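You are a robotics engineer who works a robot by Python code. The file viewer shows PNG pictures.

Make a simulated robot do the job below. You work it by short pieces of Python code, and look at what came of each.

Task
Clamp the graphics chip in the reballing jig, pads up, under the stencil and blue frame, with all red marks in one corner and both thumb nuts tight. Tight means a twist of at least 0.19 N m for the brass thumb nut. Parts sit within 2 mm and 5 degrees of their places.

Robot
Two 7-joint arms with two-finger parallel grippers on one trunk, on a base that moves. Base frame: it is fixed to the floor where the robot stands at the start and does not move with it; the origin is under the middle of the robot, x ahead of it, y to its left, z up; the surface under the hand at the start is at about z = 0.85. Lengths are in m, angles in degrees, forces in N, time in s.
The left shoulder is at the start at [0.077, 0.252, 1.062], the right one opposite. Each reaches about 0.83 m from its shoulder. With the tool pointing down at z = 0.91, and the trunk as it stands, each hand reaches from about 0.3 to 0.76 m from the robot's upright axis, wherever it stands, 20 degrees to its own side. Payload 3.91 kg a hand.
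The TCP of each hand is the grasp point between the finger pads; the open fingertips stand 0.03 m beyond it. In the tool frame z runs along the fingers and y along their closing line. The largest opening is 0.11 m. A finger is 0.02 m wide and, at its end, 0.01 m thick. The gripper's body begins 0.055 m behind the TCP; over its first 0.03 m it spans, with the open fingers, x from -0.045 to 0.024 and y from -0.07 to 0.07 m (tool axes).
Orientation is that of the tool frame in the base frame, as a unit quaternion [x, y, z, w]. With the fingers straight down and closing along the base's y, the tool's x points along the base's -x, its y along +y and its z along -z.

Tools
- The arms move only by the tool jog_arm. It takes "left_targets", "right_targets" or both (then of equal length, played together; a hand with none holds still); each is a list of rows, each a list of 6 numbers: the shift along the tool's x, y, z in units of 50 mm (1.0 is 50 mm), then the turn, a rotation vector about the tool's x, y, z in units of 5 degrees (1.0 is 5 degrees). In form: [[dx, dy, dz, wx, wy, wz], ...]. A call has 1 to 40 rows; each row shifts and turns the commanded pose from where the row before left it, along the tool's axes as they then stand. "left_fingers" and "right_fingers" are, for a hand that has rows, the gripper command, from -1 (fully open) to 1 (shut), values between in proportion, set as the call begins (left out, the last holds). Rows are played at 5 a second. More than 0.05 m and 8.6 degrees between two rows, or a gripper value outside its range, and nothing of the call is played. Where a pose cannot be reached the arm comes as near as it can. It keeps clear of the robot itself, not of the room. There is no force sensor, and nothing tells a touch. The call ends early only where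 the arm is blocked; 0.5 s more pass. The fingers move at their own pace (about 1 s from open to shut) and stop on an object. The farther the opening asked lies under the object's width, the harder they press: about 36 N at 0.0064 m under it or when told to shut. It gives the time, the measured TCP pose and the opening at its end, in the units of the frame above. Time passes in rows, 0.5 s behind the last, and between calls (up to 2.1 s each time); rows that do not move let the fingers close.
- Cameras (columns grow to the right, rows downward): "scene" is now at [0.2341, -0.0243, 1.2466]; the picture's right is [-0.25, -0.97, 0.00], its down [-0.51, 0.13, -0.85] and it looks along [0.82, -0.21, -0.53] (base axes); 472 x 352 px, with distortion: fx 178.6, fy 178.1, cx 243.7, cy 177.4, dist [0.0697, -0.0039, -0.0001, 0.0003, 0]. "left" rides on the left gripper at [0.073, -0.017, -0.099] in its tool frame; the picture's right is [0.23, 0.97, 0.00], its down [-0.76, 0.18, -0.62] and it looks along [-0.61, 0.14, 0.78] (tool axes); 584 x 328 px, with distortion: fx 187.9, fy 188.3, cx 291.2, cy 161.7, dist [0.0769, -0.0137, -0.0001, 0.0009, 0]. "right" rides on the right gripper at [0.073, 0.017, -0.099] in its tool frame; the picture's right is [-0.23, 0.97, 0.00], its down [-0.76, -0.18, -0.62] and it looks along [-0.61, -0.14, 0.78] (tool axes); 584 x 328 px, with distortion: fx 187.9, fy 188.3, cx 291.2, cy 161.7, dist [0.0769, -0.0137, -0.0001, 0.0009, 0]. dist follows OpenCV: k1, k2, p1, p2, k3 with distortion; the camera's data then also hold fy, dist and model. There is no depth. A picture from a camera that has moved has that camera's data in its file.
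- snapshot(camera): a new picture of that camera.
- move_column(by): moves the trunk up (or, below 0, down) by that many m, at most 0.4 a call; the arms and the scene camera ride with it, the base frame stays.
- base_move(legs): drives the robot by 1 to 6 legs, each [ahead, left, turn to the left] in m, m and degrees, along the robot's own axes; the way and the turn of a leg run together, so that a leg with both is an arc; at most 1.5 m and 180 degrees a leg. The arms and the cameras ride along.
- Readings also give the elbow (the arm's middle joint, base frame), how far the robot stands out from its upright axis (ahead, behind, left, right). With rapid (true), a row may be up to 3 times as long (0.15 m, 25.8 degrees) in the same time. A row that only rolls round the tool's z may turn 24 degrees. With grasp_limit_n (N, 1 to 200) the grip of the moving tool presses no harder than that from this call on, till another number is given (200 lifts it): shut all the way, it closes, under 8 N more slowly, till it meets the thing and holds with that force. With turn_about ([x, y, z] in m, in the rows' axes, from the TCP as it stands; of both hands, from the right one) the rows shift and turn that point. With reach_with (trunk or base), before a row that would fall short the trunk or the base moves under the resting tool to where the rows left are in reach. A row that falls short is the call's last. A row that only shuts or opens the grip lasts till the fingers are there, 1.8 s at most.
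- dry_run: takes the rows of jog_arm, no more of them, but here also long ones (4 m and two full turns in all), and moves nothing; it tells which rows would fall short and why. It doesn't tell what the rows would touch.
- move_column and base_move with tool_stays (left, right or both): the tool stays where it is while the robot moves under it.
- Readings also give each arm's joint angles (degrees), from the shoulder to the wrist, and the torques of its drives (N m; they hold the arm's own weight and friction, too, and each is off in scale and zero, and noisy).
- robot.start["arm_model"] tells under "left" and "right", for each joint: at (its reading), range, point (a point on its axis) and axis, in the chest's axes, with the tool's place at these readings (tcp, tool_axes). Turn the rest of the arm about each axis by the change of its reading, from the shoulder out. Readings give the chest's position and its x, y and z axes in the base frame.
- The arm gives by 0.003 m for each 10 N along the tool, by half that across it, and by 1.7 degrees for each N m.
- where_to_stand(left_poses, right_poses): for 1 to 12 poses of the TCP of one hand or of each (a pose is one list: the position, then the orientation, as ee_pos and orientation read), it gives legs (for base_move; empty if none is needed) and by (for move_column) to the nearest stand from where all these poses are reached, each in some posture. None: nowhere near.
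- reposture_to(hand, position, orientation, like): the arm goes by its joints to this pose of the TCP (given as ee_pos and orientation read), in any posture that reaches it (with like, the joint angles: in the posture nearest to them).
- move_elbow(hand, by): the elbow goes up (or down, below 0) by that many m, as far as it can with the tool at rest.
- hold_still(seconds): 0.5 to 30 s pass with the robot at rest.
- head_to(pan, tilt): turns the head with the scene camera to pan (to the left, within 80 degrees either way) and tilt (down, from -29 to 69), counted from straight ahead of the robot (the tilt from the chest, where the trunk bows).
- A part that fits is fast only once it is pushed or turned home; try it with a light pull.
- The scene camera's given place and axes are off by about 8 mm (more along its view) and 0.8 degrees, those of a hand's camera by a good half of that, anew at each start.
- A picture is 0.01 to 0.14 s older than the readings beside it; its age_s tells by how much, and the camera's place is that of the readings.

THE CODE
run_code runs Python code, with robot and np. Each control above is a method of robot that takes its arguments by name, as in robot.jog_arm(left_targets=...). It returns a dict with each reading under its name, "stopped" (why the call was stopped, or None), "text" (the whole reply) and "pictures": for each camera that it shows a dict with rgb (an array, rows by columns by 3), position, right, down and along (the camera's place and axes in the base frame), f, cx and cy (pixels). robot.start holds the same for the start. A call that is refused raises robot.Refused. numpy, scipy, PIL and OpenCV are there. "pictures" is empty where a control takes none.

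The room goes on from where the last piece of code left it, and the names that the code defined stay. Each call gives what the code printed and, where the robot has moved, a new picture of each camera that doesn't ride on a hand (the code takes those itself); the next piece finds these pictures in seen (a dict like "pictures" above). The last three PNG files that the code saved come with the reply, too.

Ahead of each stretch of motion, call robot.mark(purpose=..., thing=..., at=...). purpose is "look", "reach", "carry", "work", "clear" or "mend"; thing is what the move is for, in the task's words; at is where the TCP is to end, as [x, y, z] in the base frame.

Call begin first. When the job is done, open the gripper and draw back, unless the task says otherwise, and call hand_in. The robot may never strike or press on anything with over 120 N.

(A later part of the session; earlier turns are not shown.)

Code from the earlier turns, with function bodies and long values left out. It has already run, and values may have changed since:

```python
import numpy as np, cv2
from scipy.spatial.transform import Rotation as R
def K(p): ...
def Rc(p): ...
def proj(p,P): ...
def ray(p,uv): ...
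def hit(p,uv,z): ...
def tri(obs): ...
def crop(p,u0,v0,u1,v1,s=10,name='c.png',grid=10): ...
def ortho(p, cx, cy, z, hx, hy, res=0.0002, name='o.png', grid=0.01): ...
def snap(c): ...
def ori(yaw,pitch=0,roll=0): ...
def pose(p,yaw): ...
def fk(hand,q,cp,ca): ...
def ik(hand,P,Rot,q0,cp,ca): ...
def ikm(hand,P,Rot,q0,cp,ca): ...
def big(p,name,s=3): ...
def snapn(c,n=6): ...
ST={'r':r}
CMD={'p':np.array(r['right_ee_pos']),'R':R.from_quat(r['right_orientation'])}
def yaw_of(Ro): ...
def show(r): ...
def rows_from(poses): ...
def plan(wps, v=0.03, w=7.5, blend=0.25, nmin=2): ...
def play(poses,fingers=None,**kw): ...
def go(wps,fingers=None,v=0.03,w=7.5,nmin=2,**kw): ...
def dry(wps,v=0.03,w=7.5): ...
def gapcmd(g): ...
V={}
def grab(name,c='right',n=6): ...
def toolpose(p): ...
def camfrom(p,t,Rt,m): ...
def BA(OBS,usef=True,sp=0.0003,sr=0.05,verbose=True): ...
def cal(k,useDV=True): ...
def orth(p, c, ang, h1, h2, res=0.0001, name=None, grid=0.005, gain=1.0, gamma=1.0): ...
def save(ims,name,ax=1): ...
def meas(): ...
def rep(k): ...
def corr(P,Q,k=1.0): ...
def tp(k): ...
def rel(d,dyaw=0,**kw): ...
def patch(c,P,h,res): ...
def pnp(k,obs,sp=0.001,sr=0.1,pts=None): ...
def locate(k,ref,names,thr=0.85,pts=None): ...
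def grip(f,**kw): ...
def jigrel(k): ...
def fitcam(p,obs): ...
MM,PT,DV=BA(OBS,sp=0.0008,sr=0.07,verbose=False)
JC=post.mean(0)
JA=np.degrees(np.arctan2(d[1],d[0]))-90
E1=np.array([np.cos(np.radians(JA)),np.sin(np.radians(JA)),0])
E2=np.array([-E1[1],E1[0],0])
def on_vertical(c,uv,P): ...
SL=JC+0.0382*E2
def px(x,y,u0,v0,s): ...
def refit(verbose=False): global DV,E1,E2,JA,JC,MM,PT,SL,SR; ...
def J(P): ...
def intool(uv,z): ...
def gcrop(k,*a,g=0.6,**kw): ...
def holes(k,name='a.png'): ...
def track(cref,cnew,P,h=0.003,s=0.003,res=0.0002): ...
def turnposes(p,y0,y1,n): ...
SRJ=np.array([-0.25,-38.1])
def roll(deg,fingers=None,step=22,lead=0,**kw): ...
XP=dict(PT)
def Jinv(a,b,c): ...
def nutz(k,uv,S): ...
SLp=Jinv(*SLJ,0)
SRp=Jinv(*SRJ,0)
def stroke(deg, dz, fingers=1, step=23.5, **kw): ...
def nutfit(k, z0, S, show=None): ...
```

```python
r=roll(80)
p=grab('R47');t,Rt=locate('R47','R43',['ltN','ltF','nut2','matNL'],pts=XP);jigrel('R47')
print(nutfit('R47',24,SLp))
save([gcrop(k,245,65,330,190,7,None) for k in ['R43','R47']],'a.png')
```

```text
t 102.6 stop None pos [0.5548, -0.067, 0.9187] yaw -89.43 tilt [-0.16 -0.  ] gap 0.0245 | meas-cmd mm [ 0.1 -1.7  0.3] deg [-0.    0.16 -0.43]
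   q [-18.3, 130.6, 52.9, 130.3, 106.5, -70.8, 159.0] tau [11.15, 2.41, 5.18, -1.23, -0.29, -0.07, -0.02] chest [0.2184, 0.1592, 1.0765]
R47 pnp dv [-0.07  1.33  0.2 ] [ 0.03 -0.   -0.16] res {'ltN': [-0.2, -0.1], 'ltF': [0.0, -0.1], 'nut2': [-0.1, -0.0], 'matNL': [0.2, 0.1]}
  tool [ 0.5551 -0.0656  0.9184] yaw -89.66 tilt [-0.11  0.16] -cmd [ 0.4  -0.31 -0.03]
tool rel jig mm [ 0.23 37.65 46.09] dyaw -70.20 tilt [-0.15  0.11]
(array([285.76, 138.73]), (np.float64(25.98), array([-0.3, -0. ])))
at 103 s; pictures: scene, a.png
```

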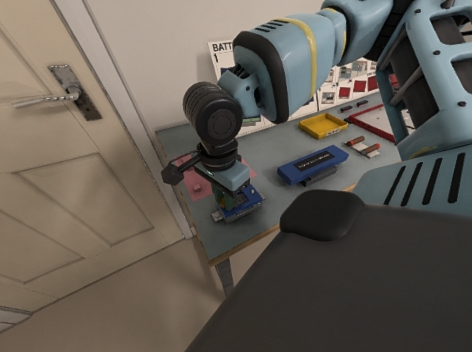

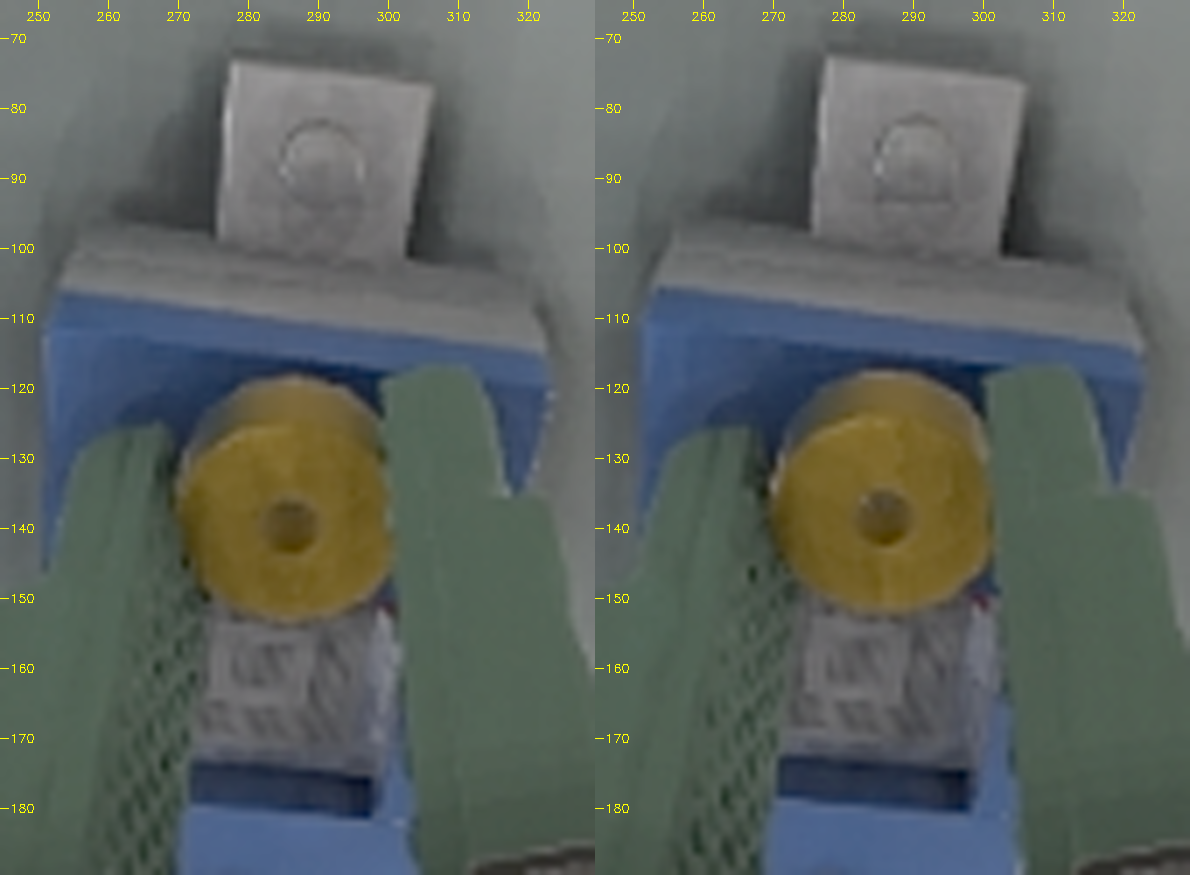

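```python
r=roll(-135,fingers=gapcmd(0.034),step=23.5,lead=1)
p=grab('R48')
r=stroke(6,0.0,grasp_limit_n=22)
p=grab('R49')
save([gcrop(k,255,105,320,165,10,None) for k in ['R48','R49']],'a.png')
```

```text
t 104.9 stop None pos [0.5547, -0.0666, 0.9184] yaw 45.80 tilt [-0.04  0.11] gap 0.0342 | meas-cmd mm [ 0.  -1.3 -0. ] deg [ 0.11  0.04 -0.2 ]
   q [-26.6, 127.3, 62.6, 130.4, 103.4, -77.0, 25.6] tau [11.85, 2.48, 5.33, -0.94, 0.04, -0.19, -0.03] chest [0.2183, 0.1592, 1.0769]
t 106.3 stop None pos [0.5547, -0.0666, 0.9186] yaw 39.77 tilt [-0.04  0.11] gap 0.0238 | meas-cmd mm [ 0.  -1.3  0.2] deg [ 0.11  0.04 -0.23]
   q [-26.0, 127.5, 62.0, 130.4, 103.6, -76.6, 31.4] tau [11.72, 2.61, 5.02, -0.57, 0.05, -0.01, 0.06] chest [0.2183, 0.1592, 1.0769]
at 106 s; pictures: scene, a.png
```

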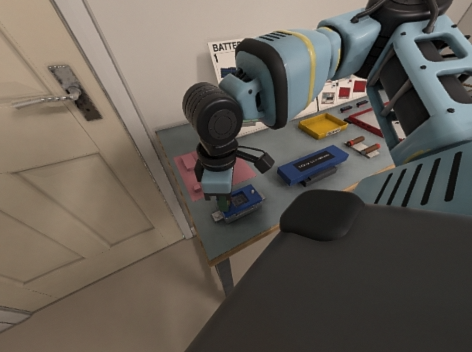

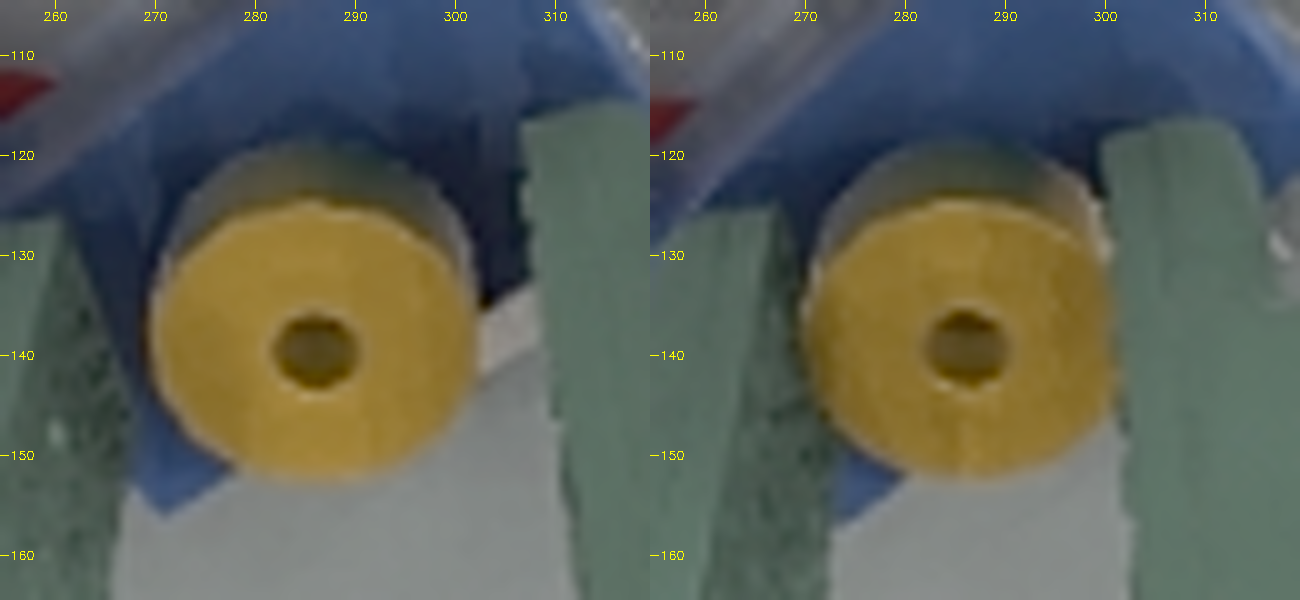

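```python
def nudge(deg,**kw):
    r=robot.jog_arm(right_targets=[[0.,0.,0.,0.,0.,deg/5]],**kw); CMD['R']=CMD['R']*R.from_euler('z',deg,degrees=True); ST['r']=r
    Ro=R.from_quat(r['right_orientation'])
    print('t',r['t'],'q7',r['right_joint angles'][6],'tau7',r['right_joint torques'][6],'gap',r['right_finger_gap'],'lag %.2f'%np.degrees((Ro*CMD['R'].inv()).as_rotvec()[2]),r['stopped']); return r
ks=[]
for i in range(3):
    r=nudge(6); k=f'T{i}';grab(k);ks.append(k)
    if r['right_joint torques'][6]>0.24: break
save([orth(cal(k),[SLp[0],SLp[1],JC[2]+0.0255],JA,0.016,0.016,0.00008,gamma=0.6,grid=0) for k in ['R49']+ks],'a.png')
```

```text
t 106.9 q7 37.5 tau7 0.02 gap 0.0233 lag -0.28 None
t 107.5 q7 43.7 tau7 0.04 gap 0.0226 lag -0.46 None
t 108.0 q7 49.2 tau7 0.12 gap 0.0226 lag 0.15 None
at 108 s; pictures: scene, a.png
```

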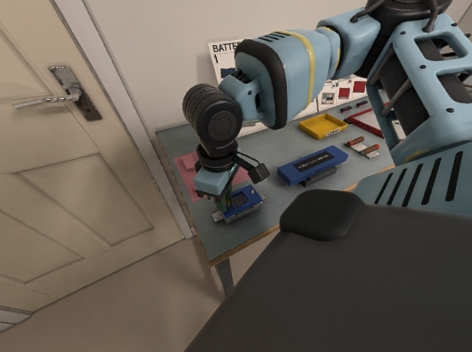

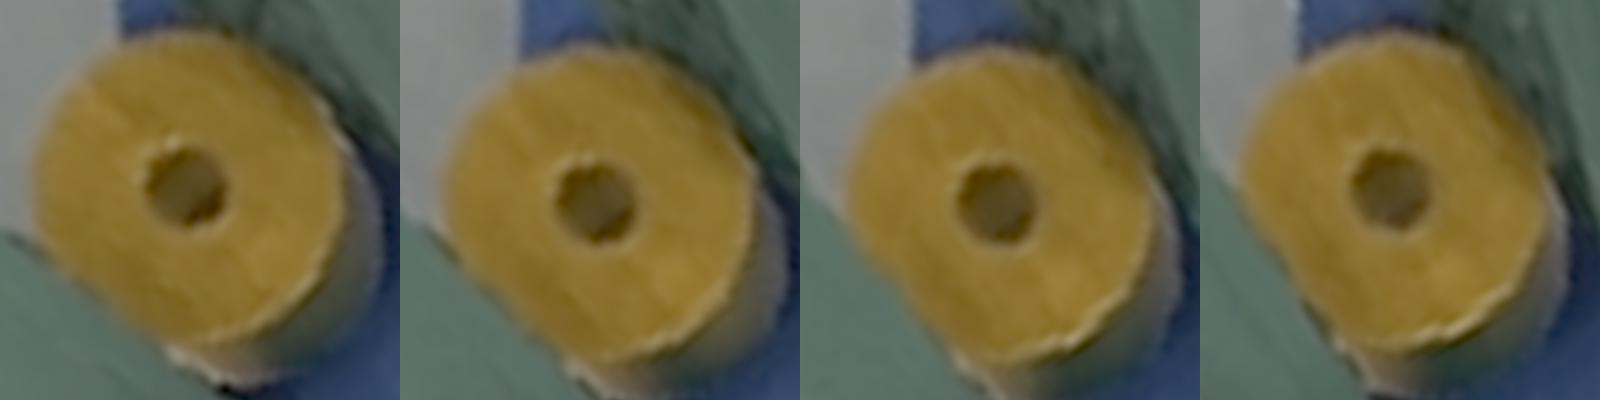

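```python
ks=[]
for i in range(3,7):
    r=nudge(5); k=f'T{i}';grab(k);ks.append(k)
    if r['right_joint torques'][6]>0.24: break
save([orth(cal(k),[SLp[0],SLp[1],JC[2]+0.0255],JA,0.016,0.016,0.00008,gamma=0.6,grid=0) for k in ks],'a.png')
```

```text
t 108.7 q7 54.4 tau7 0.11 gap 0.0226 lag -0.20 None
t 109.3 q7 59.0 tau7 0.13 gap 0.0226 lag 0.29 None
t 109.8 q7 64.2 tau7 0.17 gap 0.0226 lag 0.11 None
t 110.5 q7 69.4 tau7 0.16 gap 0.0226 lag -0.05 None
at 110 s; pictures: scene, a.png
```

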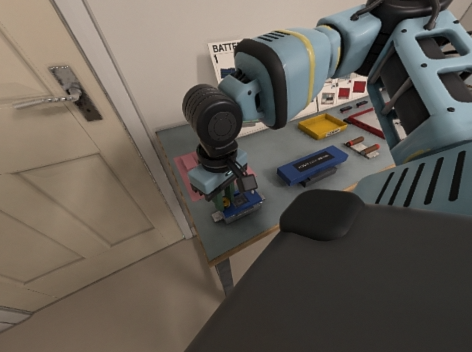

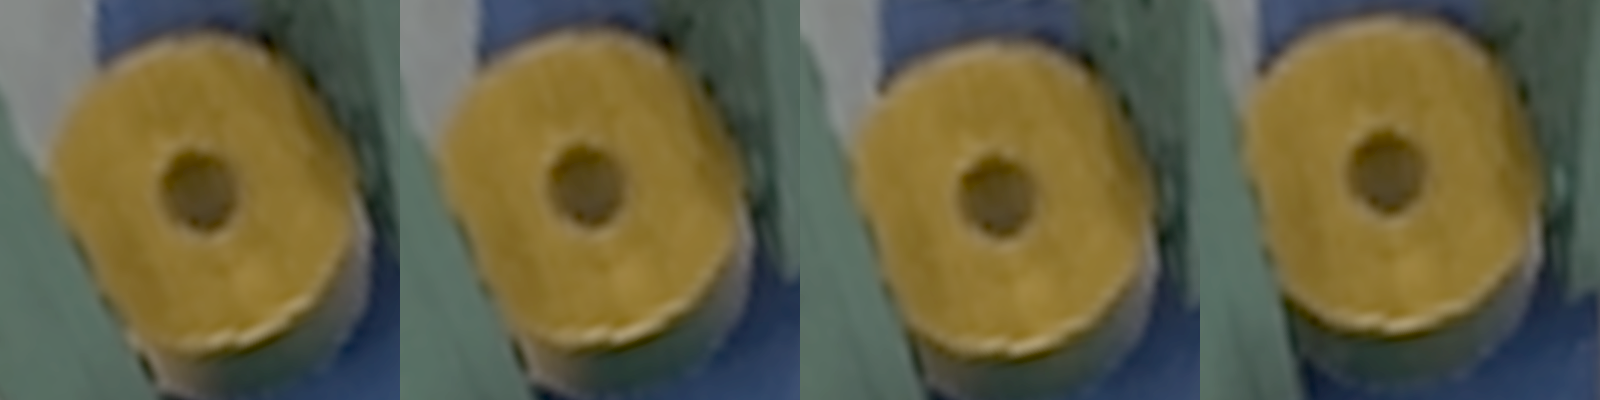

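```python
for i in range(4):
    r=nudge(10)
    if r['right_joint torques'][6]>0.26 or r['right_finger_gap']>0.0232: break
grab('T8');gcrop('T8',200,40,400,200,6,'a.png');
```

```text
t 111.0 q7 78.9 tau7 0.19 gap 0.0226 lag 0.32 None
t 111.6 q7 89.0 tau7 0.12 gap 0.0226 lag 0.17 None
t 112.1 q7 98.7 tau7 0.21 gap 0.0226 lag 0.34 None
t 112.7 q7 108.3 tau7 0.26 gap 0.0226 lag 0.19 None
at 113 s; pictures: scene, a.png
```

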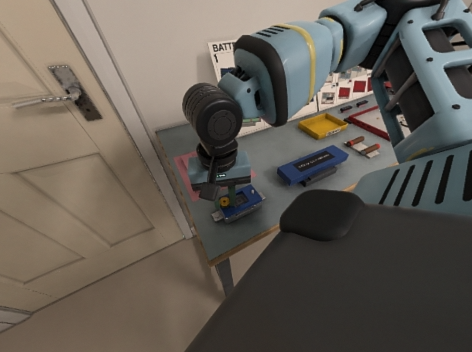

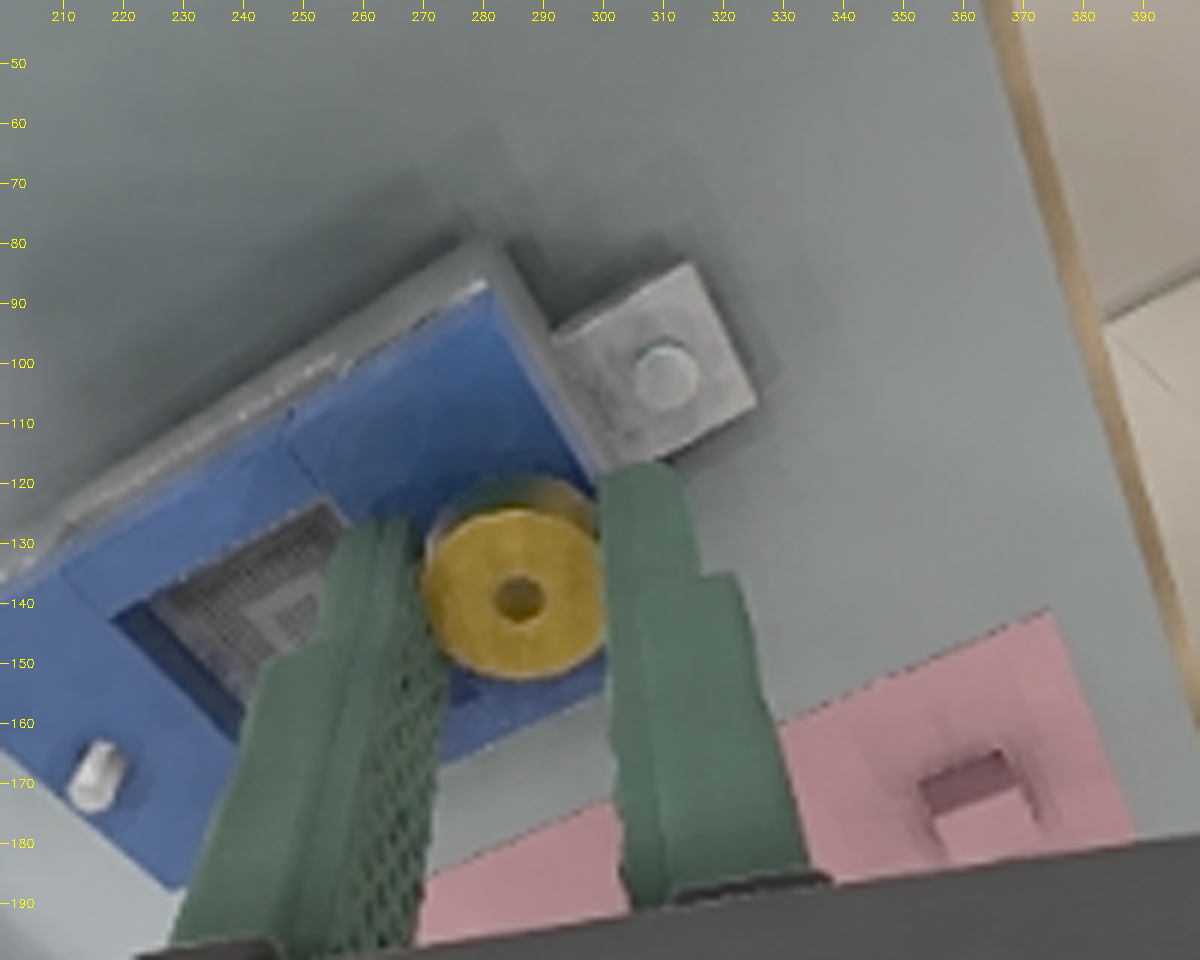

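```python
for i in range(2):
    r=nudge(12)
    if r['right_joint torques'][6]>0.32 or r['right_finger_gap']>0.0232: break
q=np.array([49.2,54.4,59,64.2,69.4,78.9,89,98.7,108.3]);y=np.array([.12,.11,.13,.17,.16,.19,.12,.21,.26]);c=np.polyfit(q,y,1);print(c,np.polyval(c,r['right_joint angles'][6]))
```

```text
t 113.3 q7 120.3 tau7 0.26 gap 0.0226 lag 0.20 None
t 113.8 q7 131.8 tau7 0.27 gap 0.0227 lag 0.51 None
[0.00193207 0.01926526] 0.27391218398980477
at 114 s; pictures: scene
```

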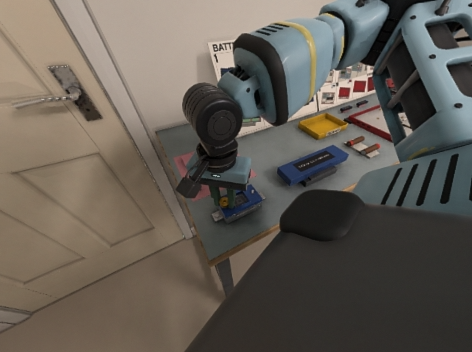

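```python
n2=PT['nut2'].copy()
for nm,uv,z in [('stencil pad',px(582,178,0,0,3),0.861),('stencil pad',px(470,230,0,0,3),0.861),('frame pad',px(950,40,0,0,3),0.855)]:
    P=hit(cal('R28'),uv,z);d=P-n2;print(nm,np.round(d*1e3,1),round(np.hypot(*d[:2])*1e3,1),round(np.degrees(np.arctan2(d[1],d[0]))))
print(yaw_of(CMD['R']))
```

```text
stencil pad [32.5 34.3 -1.8] 47.3 46
stencil pad [42.6 63.2 -1.8] 76.3 56
frame pad [ -0.9 -40.9  -7.8] 40.9 -91
-61.999999999999936
at 114 s; pictures: none, as the robot has not moved
```

```python
robot.mark(purpose='clear',thing='brass thumb nut',at=[float(SL[0]),float(SL[1]),0.95])
grip(gapcmd(0.038))
robot.mark(purpose='reach',thing='second brass thumb nut',at=[float(n2[0]),float(n2[1]),0.885])
p0=CMD['p']
w=[(p0+[0,0,0.026],ori(-55)),([0.585,-0.083,0.955],ori(-15)),([0.695,-0.15,0.94],ori(105)),([n2[0],n2[1]+0.001,0.918],ori(128)),([n2[0],n2[1]+0.001,0.901],ori(130))]
go(w,v=0.02,w=13,rapid=True)
p=grab('R50');rep('R50');big(p,'b.png');gcrop('R50',235,85,345,185,11,'a.png');
```

```text
t 114.3 stop None pos [0.555, -0.0665, 0.9156] yaw -62.52 tilt [ 0.04 -0.16] gap 0.0378 | meas-cmd mm [ 0.3 -1.2 -2.8] deg [-0.16 -0.04 -0.52]
   q [-20.2, 130.0, 54.8, 130.5, 105.4, -72.0, 132.9] tau [11.31, 2.79, 5.14, -0.89, -0.09, -0.03, 0.01] chest [0.2189, 0.1594, 1.0769]
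t 118.6 stop None pos [0.706, -0.1607, 0.9022] yaw 129.95 tilt [-0.05 -0.1 ] gap 0.0378 | meas-cmd mm [-2.1 -2.2  1.2] deg [-0.1   0.05 -0.05]
   q [-39.4, 128.8, 68.3, 94.9, 100.9, -82.2, -89.5] tau [14.61, 2.11, 6.08, -0.39, -0.13, 0.01, -0.01] chest [0.2191, 0.1596, 1.075]
R50 tool [ 0.7064 -0.1602  0.9022] yaw 130.01 tilt [-0.05 -0.04] | -cmd [-1.68 -1.69  1.19] [-0.04  0.05  0.01]
at 119 s; pictures: scene, b.png, a.png
```

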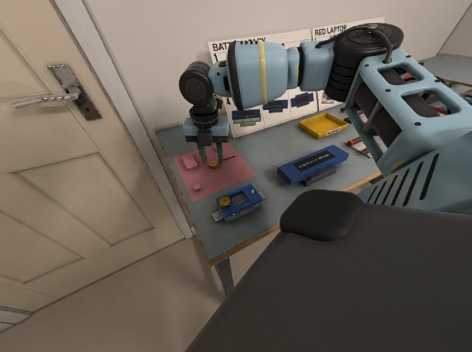

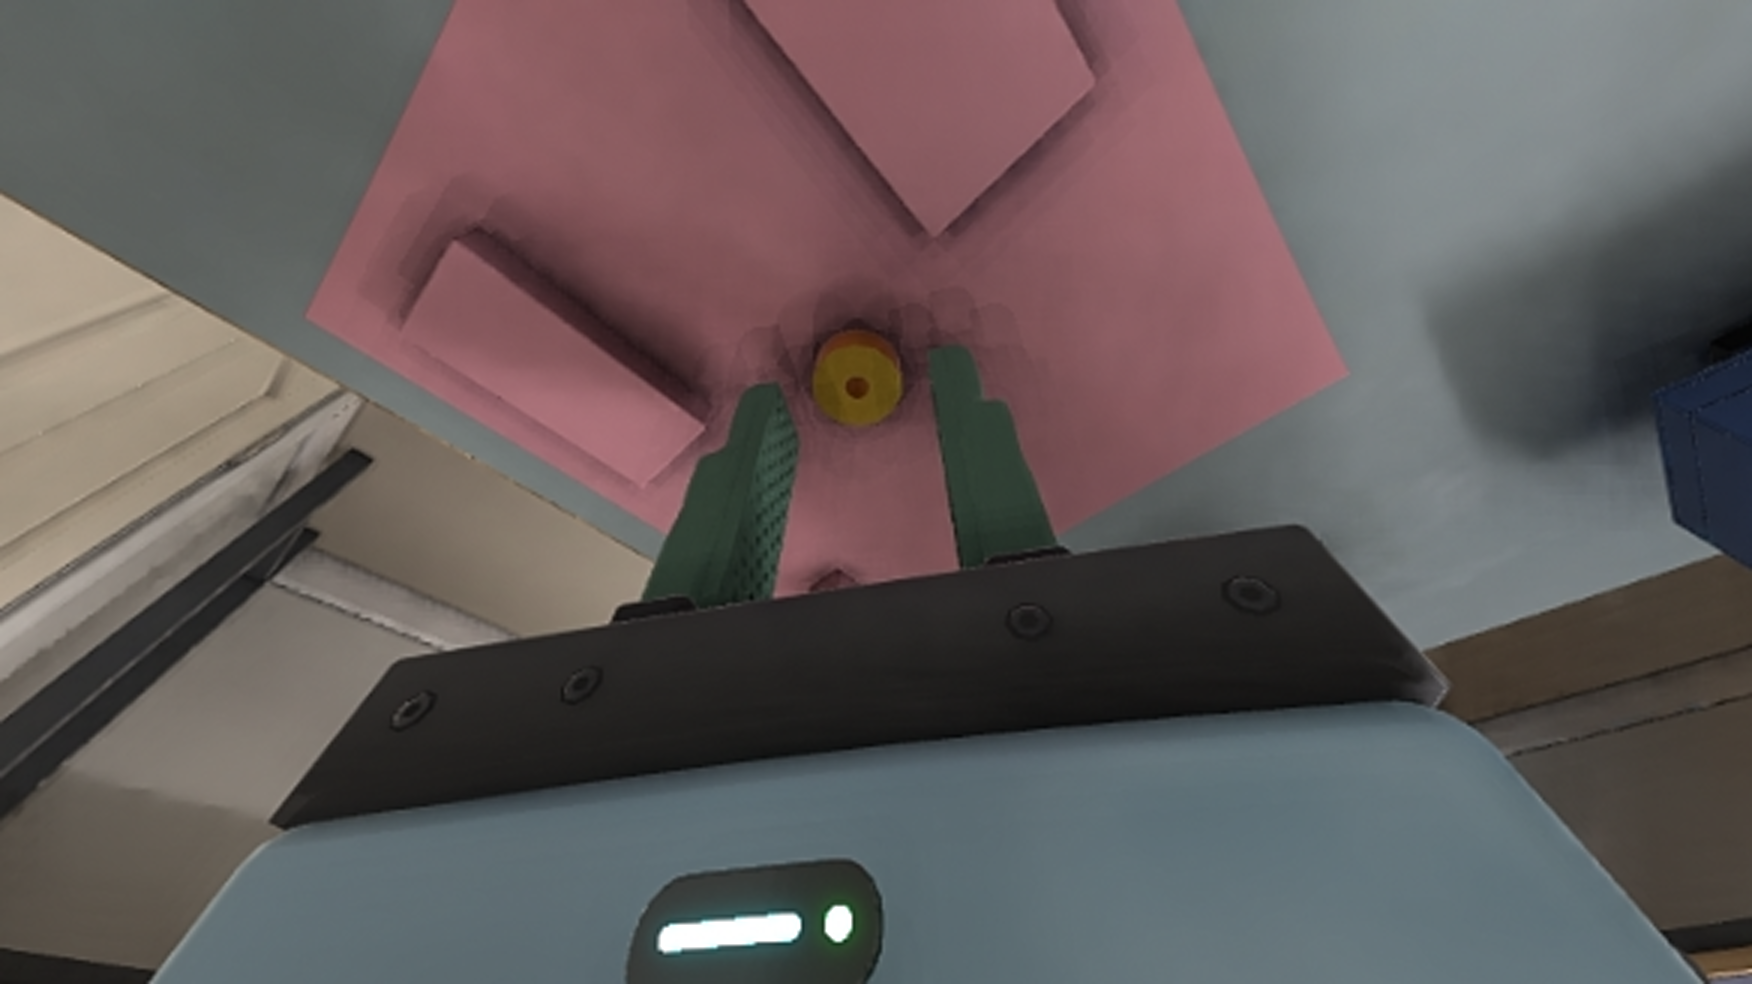

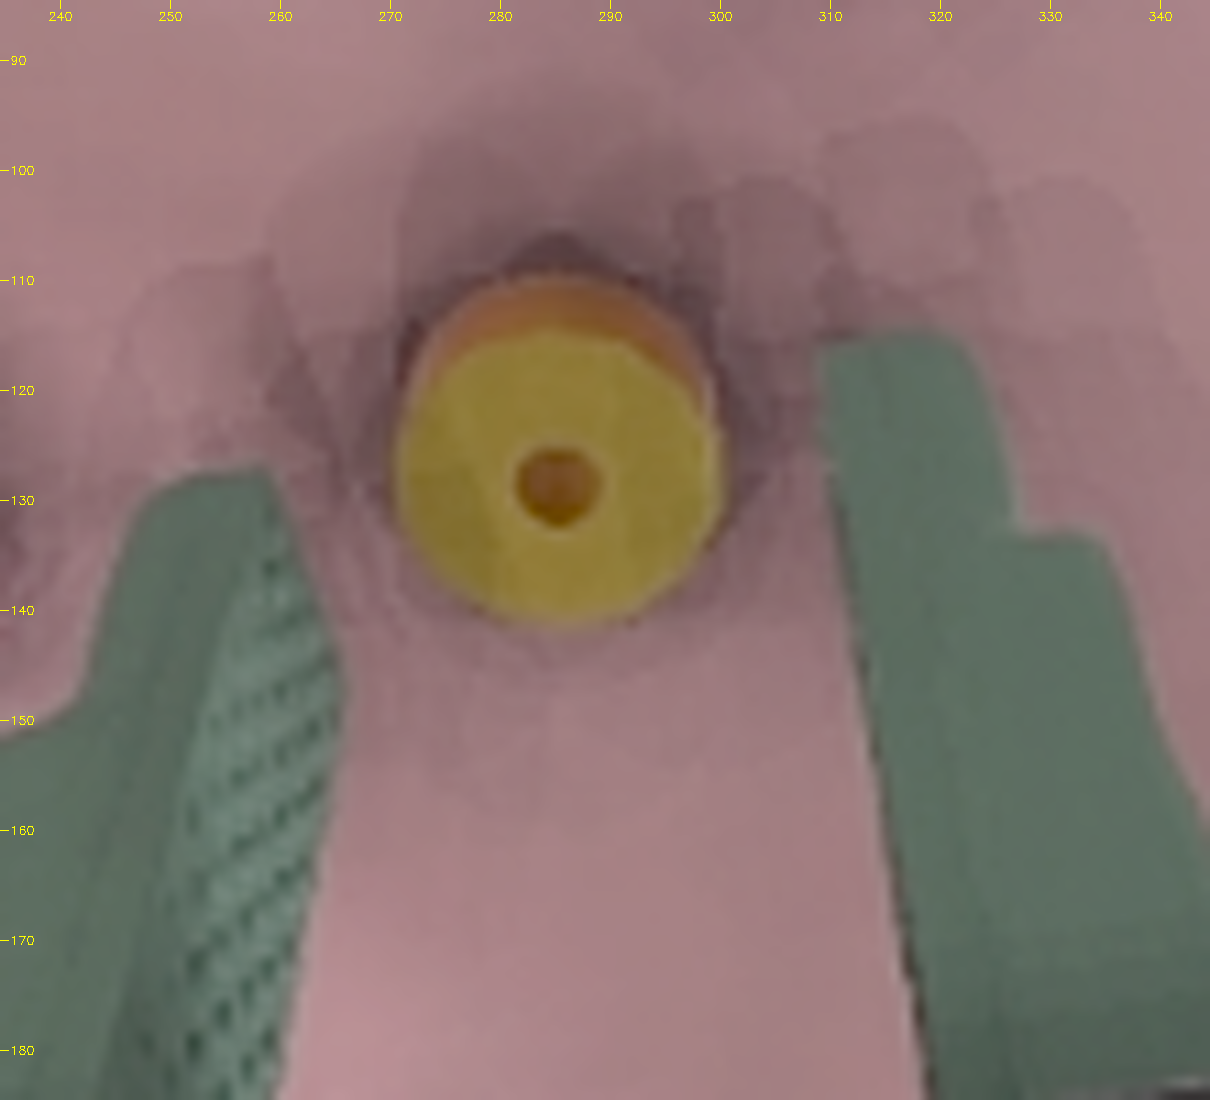

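```python
t,Rt=pnp('R50',{'nut2':px(558,487,235,85,11),'matNR':px(1350,374,0,0,3)})
c=Rt.inv().apply(PT['nut2']-t);print(c)
rel(Rt.apply([c[0],c[1],0])+[0,0,-(c[2]-0.0222)],0,v=0.01)
p=grab('R51');t,Rt=locate('R51','R50',['nut2','matNR'],thr=0.7)
print(Rt.inv().apply(PT['nut2']-t));gcrop('R51',235,85,345,185,11,'a.png');
```

```text
R50 pnp dv [ 1.25 -0.65 -1.4 ] [-0.01  0.02 -0.07] res {'nut2': [-0.0, -0.2], 'matNR': [-0.0, 0.1]}
  tool [ 0.7077 -0.1609  0.9008] yaw 129.94 tilt [-0.06 -0.04] -cmd [-0.42 -2.34 -0.21]
[-0.00074785 -0.00123333  0.03794412]
t 119.6 stop None pos [0.7084, -0.1595, 0.8858] yaw 129.95 tilt [-0.05 -0.1 ] gap 0.0378 | meas-cmd mm [-0.2 -2.3  0.5] deg [-0.1   0.05 -0.05]
   q [-40.7, 129.2, 67.5, 94.8, 100.1, -80.4, -89.2] tau [14.96, 1.9, 6.22, -0.59, -0.2, -0.01, 0.0] chest [0.2192, 0.1596, 1.075]
R51 pnp dv [ 1.21 -0.14 -0.49] [ 0.   -0.01 -0.  ] res {'nut2': [-0.0, -0.0], 'matNR': [-0.0, -0.0]}
  tool [ 0.7086 -0.1591  0.8854] yaw 129.97 tilt [-0.11 -0.12] -cmd [ 0.08 -1.93  0.18]
[-2.32231393e-05  6.35364596e-04  2.25905567e-02]
at 120 s; pictures: scene, a.png
```

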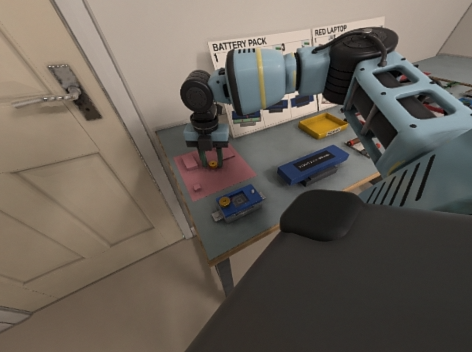

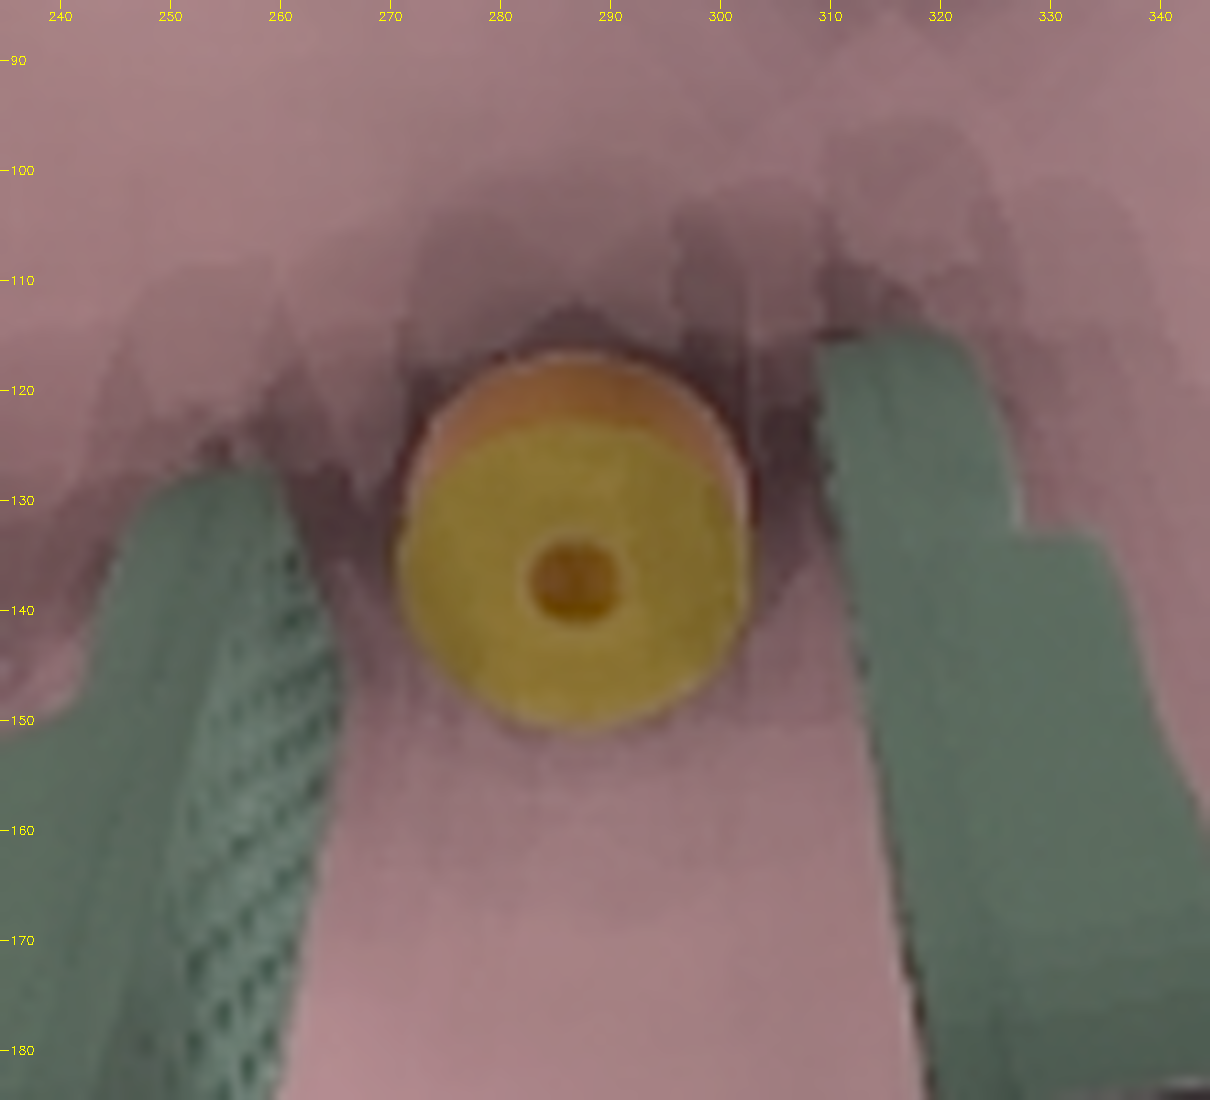

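```python
grip(1,grasp_limit_n=12)
p=grab('R52')
Q=ori(217); T=SRp-[0.0,-0.0004,0]; T[2]=0.932; print(T)
robot.mark(purpose='carry',thing='second brass thumb nut',at=[float(SRp[0]),float(SRp[1]),0.924])
p0=CMD['p']
go([(p0+[0,0,0.03],CMD['R']),([0.675,-0.155,0.946],ori(148)),([0.54,-0.138,0.953],ori(212)),(T+[0,0,0.012],Q),(T,Q)],v=0.025)
p=grab('R53');rep('R53');gcrop('R53',200,20,400,200,7,'a.png');big(p,'b.png');print([l for l in ST['r']['text'].split('\n') if 'allow' in l])
```

```text
t 120.9 stop None pos [0.7085, -0.1594, 0.8857] yaw 129.95 tilt [-0.05 -0.1 ] gap 0.0231 | meas-cmd mm [-0.1 -2.2  0.4] deg [-0.1   0.05 -0.05]
   q [-40.7, 129.2, 67.5, 94.8, 100.1, -80.4, -89.2] tau [15.24, 1.71, 6.29, -0.22, -0.1, -0.08, -0.02] chest [0.2192, 0.1596, 1.075]
[ 0.52939127 -0.13646096  0.932     ]
t 124.6 stop None pos [0.5276, -0.1365, 0.9313] yaw -143.28 tilt [0. 0.] gap 0.0231 | meas-cmd mm [-1.8 -0.  -0.7] deg [-0.   -0.   -0.28]
   q [-31.9, 109.7, 72.9, 134.9, 101.4, -89.3, -153.8] tau [9.12, 3.17, 5.29, -0.6, -0.22, 0.04, 0.0] chest [0.2195, 0.1589, 1.0772]
R53 tool [ 0.5292 -0.137   0.9329] yaw -143.16 tilt [ 0.01 -0.05] | -cmd [-0.19 -0.49  0.91] [-0.05 -0.01 -0.16]
["right joints allow a turn about the tool's z of: [320.0, -20.0]"]
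at 125 s; pictures: scene, a.png, b.png
```

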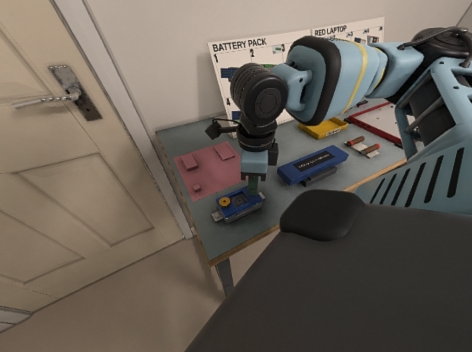

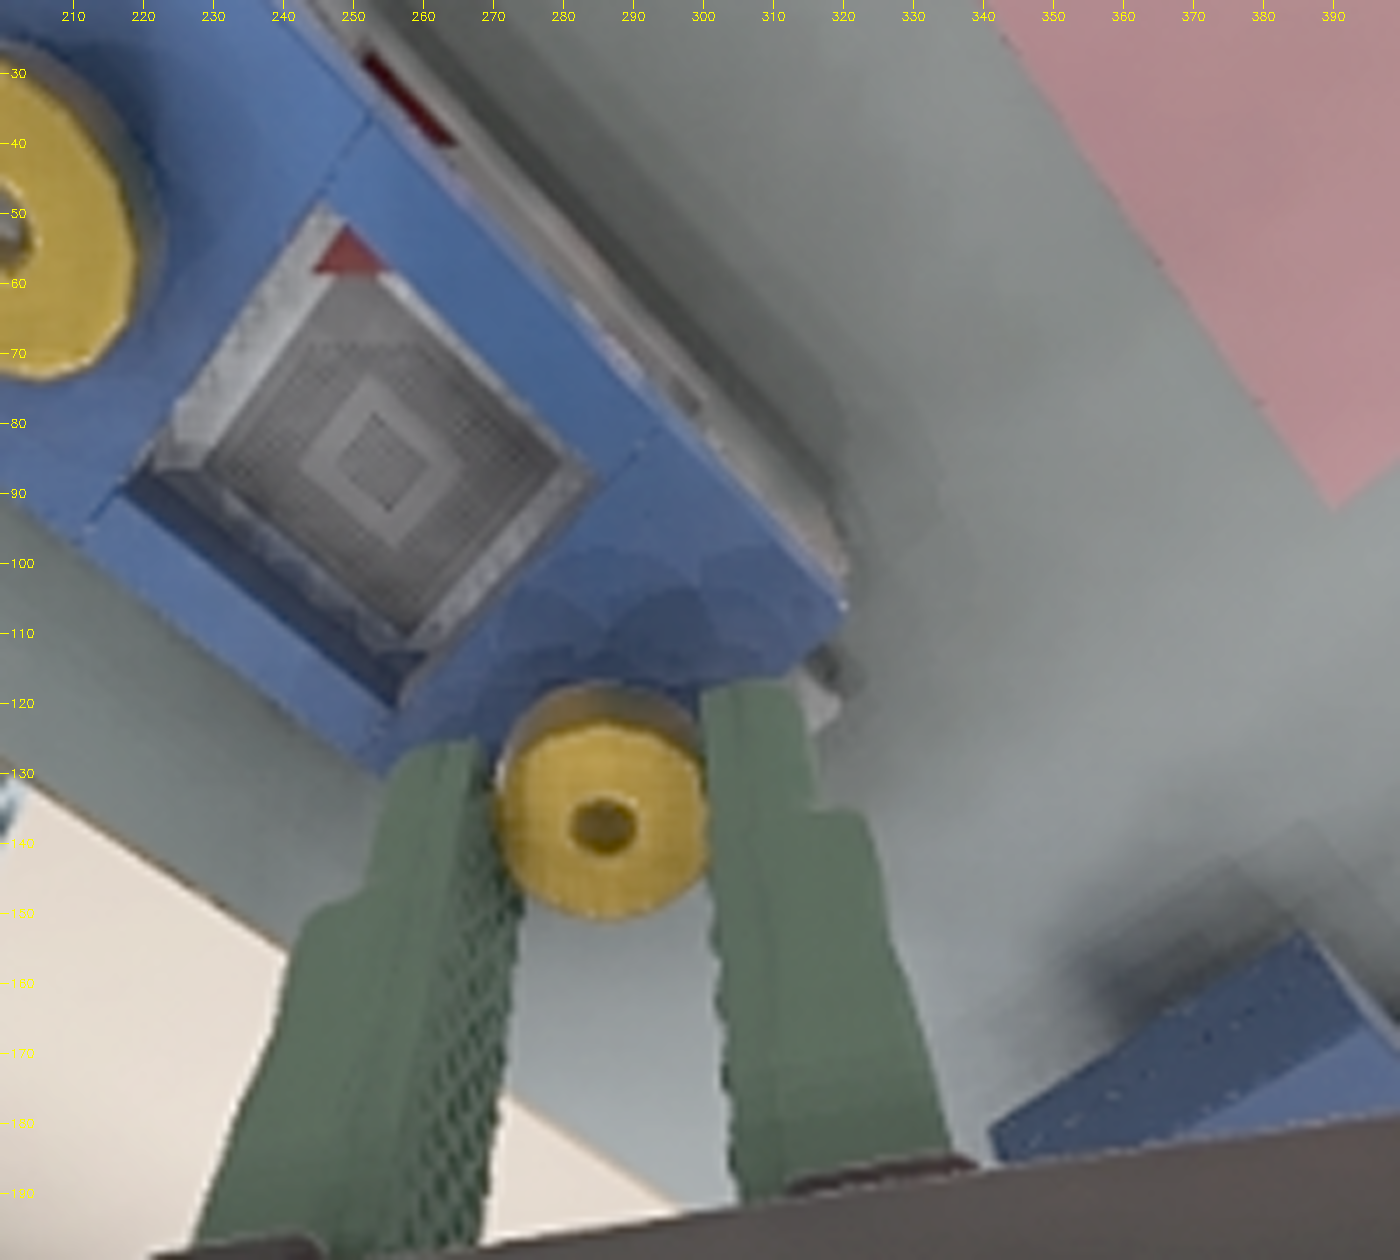

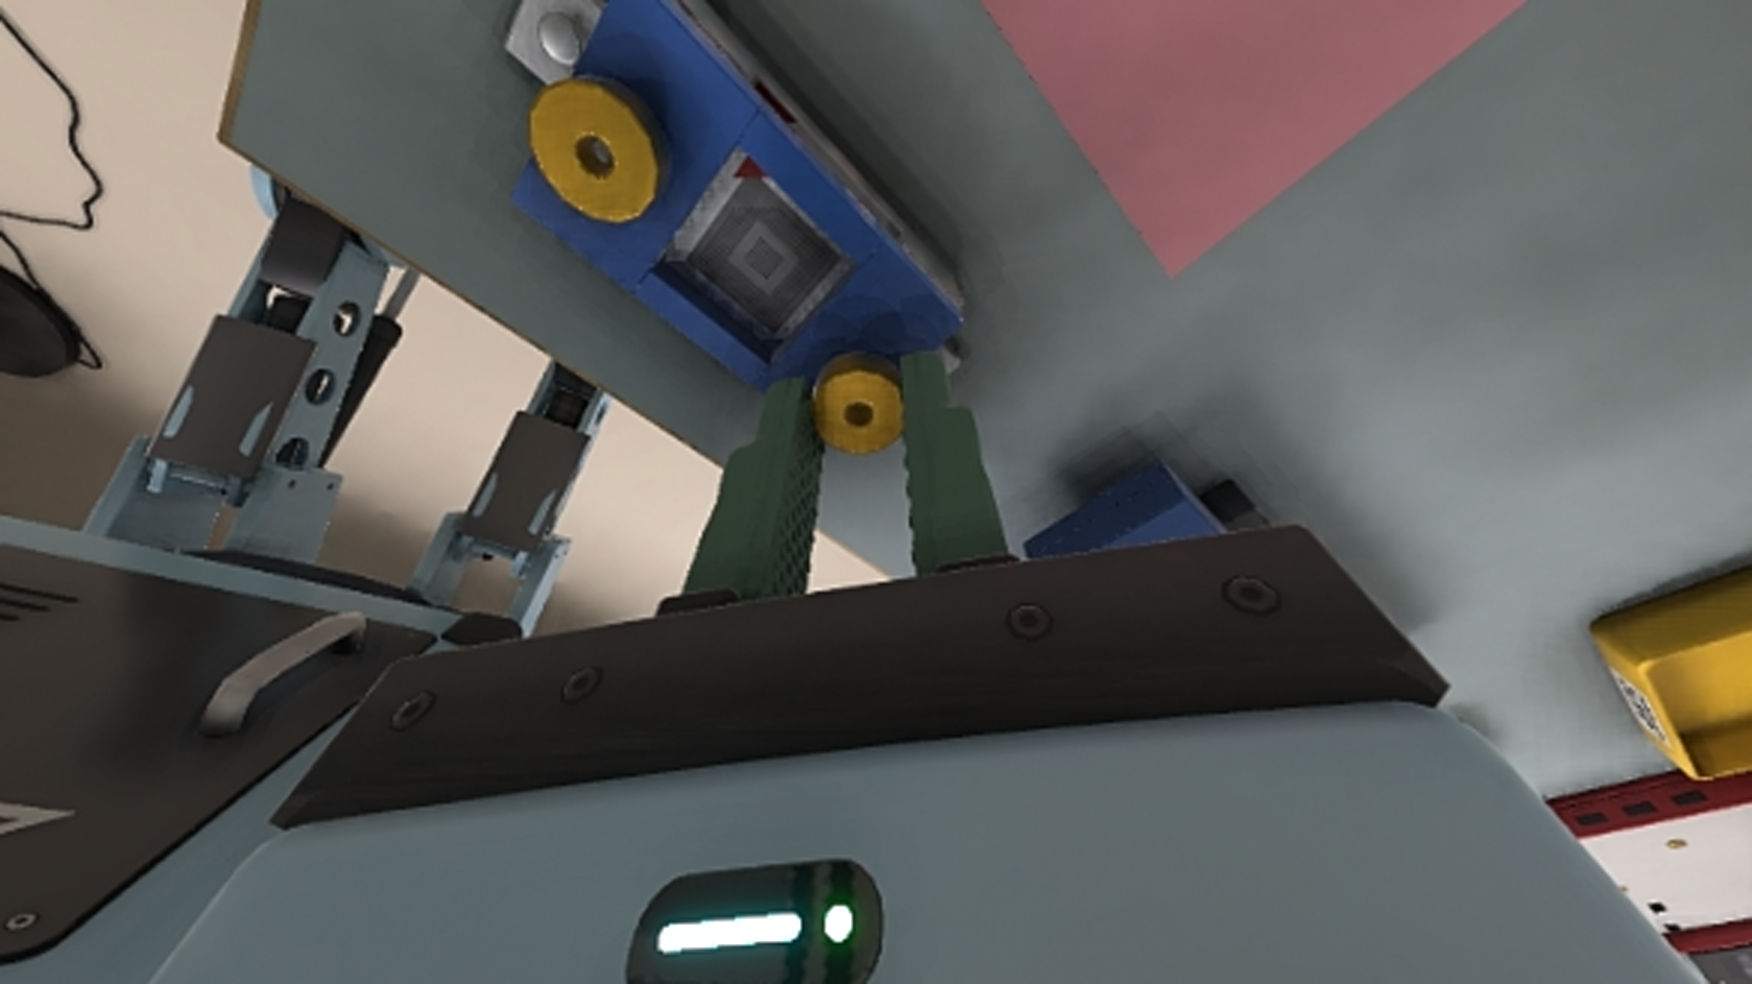

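```python
o={'matNR':px(1334,510,200,20,7),'tabF':px(841,705,200,20,7),'ltN':px(504,46,0,0,3),'gFR':px(849,606,200,20,7),'wFL':px(322,199,200,20,7),'wNL':px(116,492,200,20,7),'wFR':px(601,480,200,20,7),'gNL':px(510,203,0,0,3)}
t,Rt=pnp('R53',o,pts=XP);jigrel('R53')
nt=intool(px(604,827,200,20,7),0.0226);print(nt,'nut base',J(t+Rt.apply(nt+[0,0,0.0135])),SRJ)
print('nut1 top',nutz('R53',px(594,155,0,0,3),SLp))
orth(cal('R53'),JC+[0,0,0.0116],JA,0.036,0.075,0.0001,'a.png',gamma=0.6);
```

```text
R53 pnp dv [-0.31  1.11  0.3 ] [ 0.02  0.05 -0.02] res {'matNR': [-0.4, -0.2], 'tabF': [0.1, 0.8], 'ltN': [-0.4, 0.7], 'gFR': [0.1, 1.0], 'wFL': [-0.8, -1.0], 'wNL': [0.2, -0.4], 'wFR': [0.2, 0.7], 'gNL': [0.2, -0.7]}
  tool [ 0.5289 -0.1358  0.9332] yaw -143.18 tilt [-0.04 -0.03] -cmd [-0.5   0.62  1.21]
tool rel jig mm [ -1.06 -37.3   60.93] dyaw -123.72 tilt [-0.02 -0.04]
[-0.00026302 -0.00030062  0.0226    ] nut base [ -1.47 -37.38  24.83] [ -0.25 -38.1 ]
nut1 top (np.float64(25.57), array([0.6, 1.2]))
at 125 s; pictures: a.png
```

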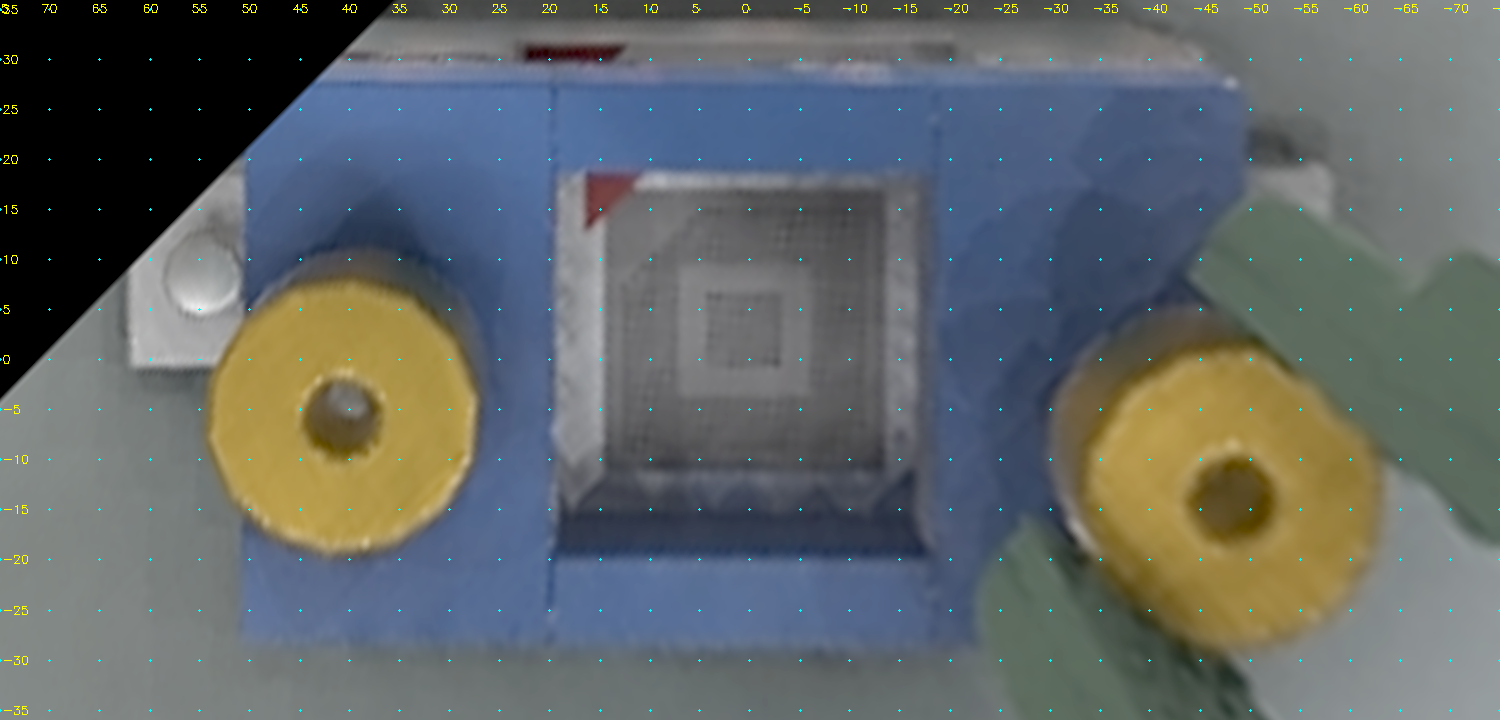

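```python
N53=list(o)
rel(0.001*E1-0.0006*E2+[0,0,-0.0028],0)
p=grab('R54');t,Rt=locate('R54','R53',N53,pts=XP);jigrel('R54')
print('nut base',J(t+Rt.apply(nt+[0,0,0.0135])))
```

```text
t 125.3 stop None pos [0.5296, -0.1378, 0.9285] yaw -143.28 tilt [0. 0.] gap 0.0231 | meas-cmd mm [-0.5 -0.4 -0.7] deg [-0.   -0.   -0.28]
   q [-32.2, 109.6, 72.6, 134.8, 100.9, -89.1, -154.1] tau [9.0, 2.56, 5.27, -0.48, -0.19, 0.03, -0.07] chest [0.2196, 0.1589, 1.0771]
R54 pnp dv [-0.94 -0.27  2.06] [ 0.    0.02 -0.06] res {'matNR': [-0.0, 0.3], 'tabF': [-0.0, 0.0], 'ltN': [-0.1, 0.0], 'wFL': [0.0, 0.0], 'wNL': [-0.3, -0.1], 'wFR': [0.5, -0.1], 'gNL': [0.1, 0.1]}
  tool [ 0.5298 -0.1368  0.9296] yaw -143.29 tilt [ 0.16 -0.01] -cmd [-0.31  0.58  0.45]
tool rel jig mm [  0.13 -37.88  57.37] dyaw -123.83 tilt [0.15 0.04]
nut base [ -0.17 -37.91  21.27]
at 125 s; pictures: scene
```

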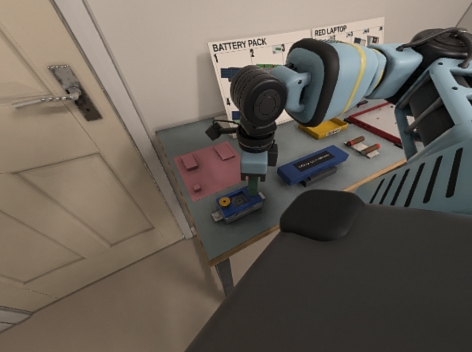

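```python
rel([0,0,-0.0066],0,nmin=4)
p=grab('R55');t,Rt=locate('R55','R54',N53,pts=XP);jigrel('R55')
print(nutfit('R55',29.5,SRp))
save([gcrop(k,255,105,320,165,10,None) for k in ['R54','R55']],'a.png')
```

```text
t 126.3 stop None pos [0.5289, -0.1376, 0.9247] yaw -143.17 tilt [0.22 0.07] gap 0.0227 | meas-cmd mm [-1.2 -0.2  2.1] deg [ 0.07 -0.22 -0.17]
   q [-32.6, 109.4, 72.1, 135.0, 100.1, -88.4, -154.1] tau [8.15, 2.61, 4.08, 0.22, 0.07, -0.54, -0.02] chest [0.2195, 0.1592, 1.0772]
R55 pnp dv [0.31 0.75 0.29] [ 0.01 -0.03 -0.08] res {'matNR': [-0.1, -0.1], 'tabF': [0.4, 0.1], 'ltN': [0.0, -0.2], 'gFR': [-0.0, 0.2], 'wFL': [-0.1, 0.1], 'wNL': [0.1, 0.1], 'wFR': [-0.2, -0.0], 'gNL': [0.0, -0.2]}
  tool [ 0.53   -0.1366  0.9248] yaw -143.28 tilt [0.2  0.14] -cmd [-0.17  0.73  2.22]
tool rel jig mm [  0.21 -37.69  52.54] dyaw -123.83 tilt [0.14 0.2 ]
(array([285.82, 137.98]), (np.float64(29.8), array([0.3, 0. ])))
at 126 s; pictures: scene, a.png
```

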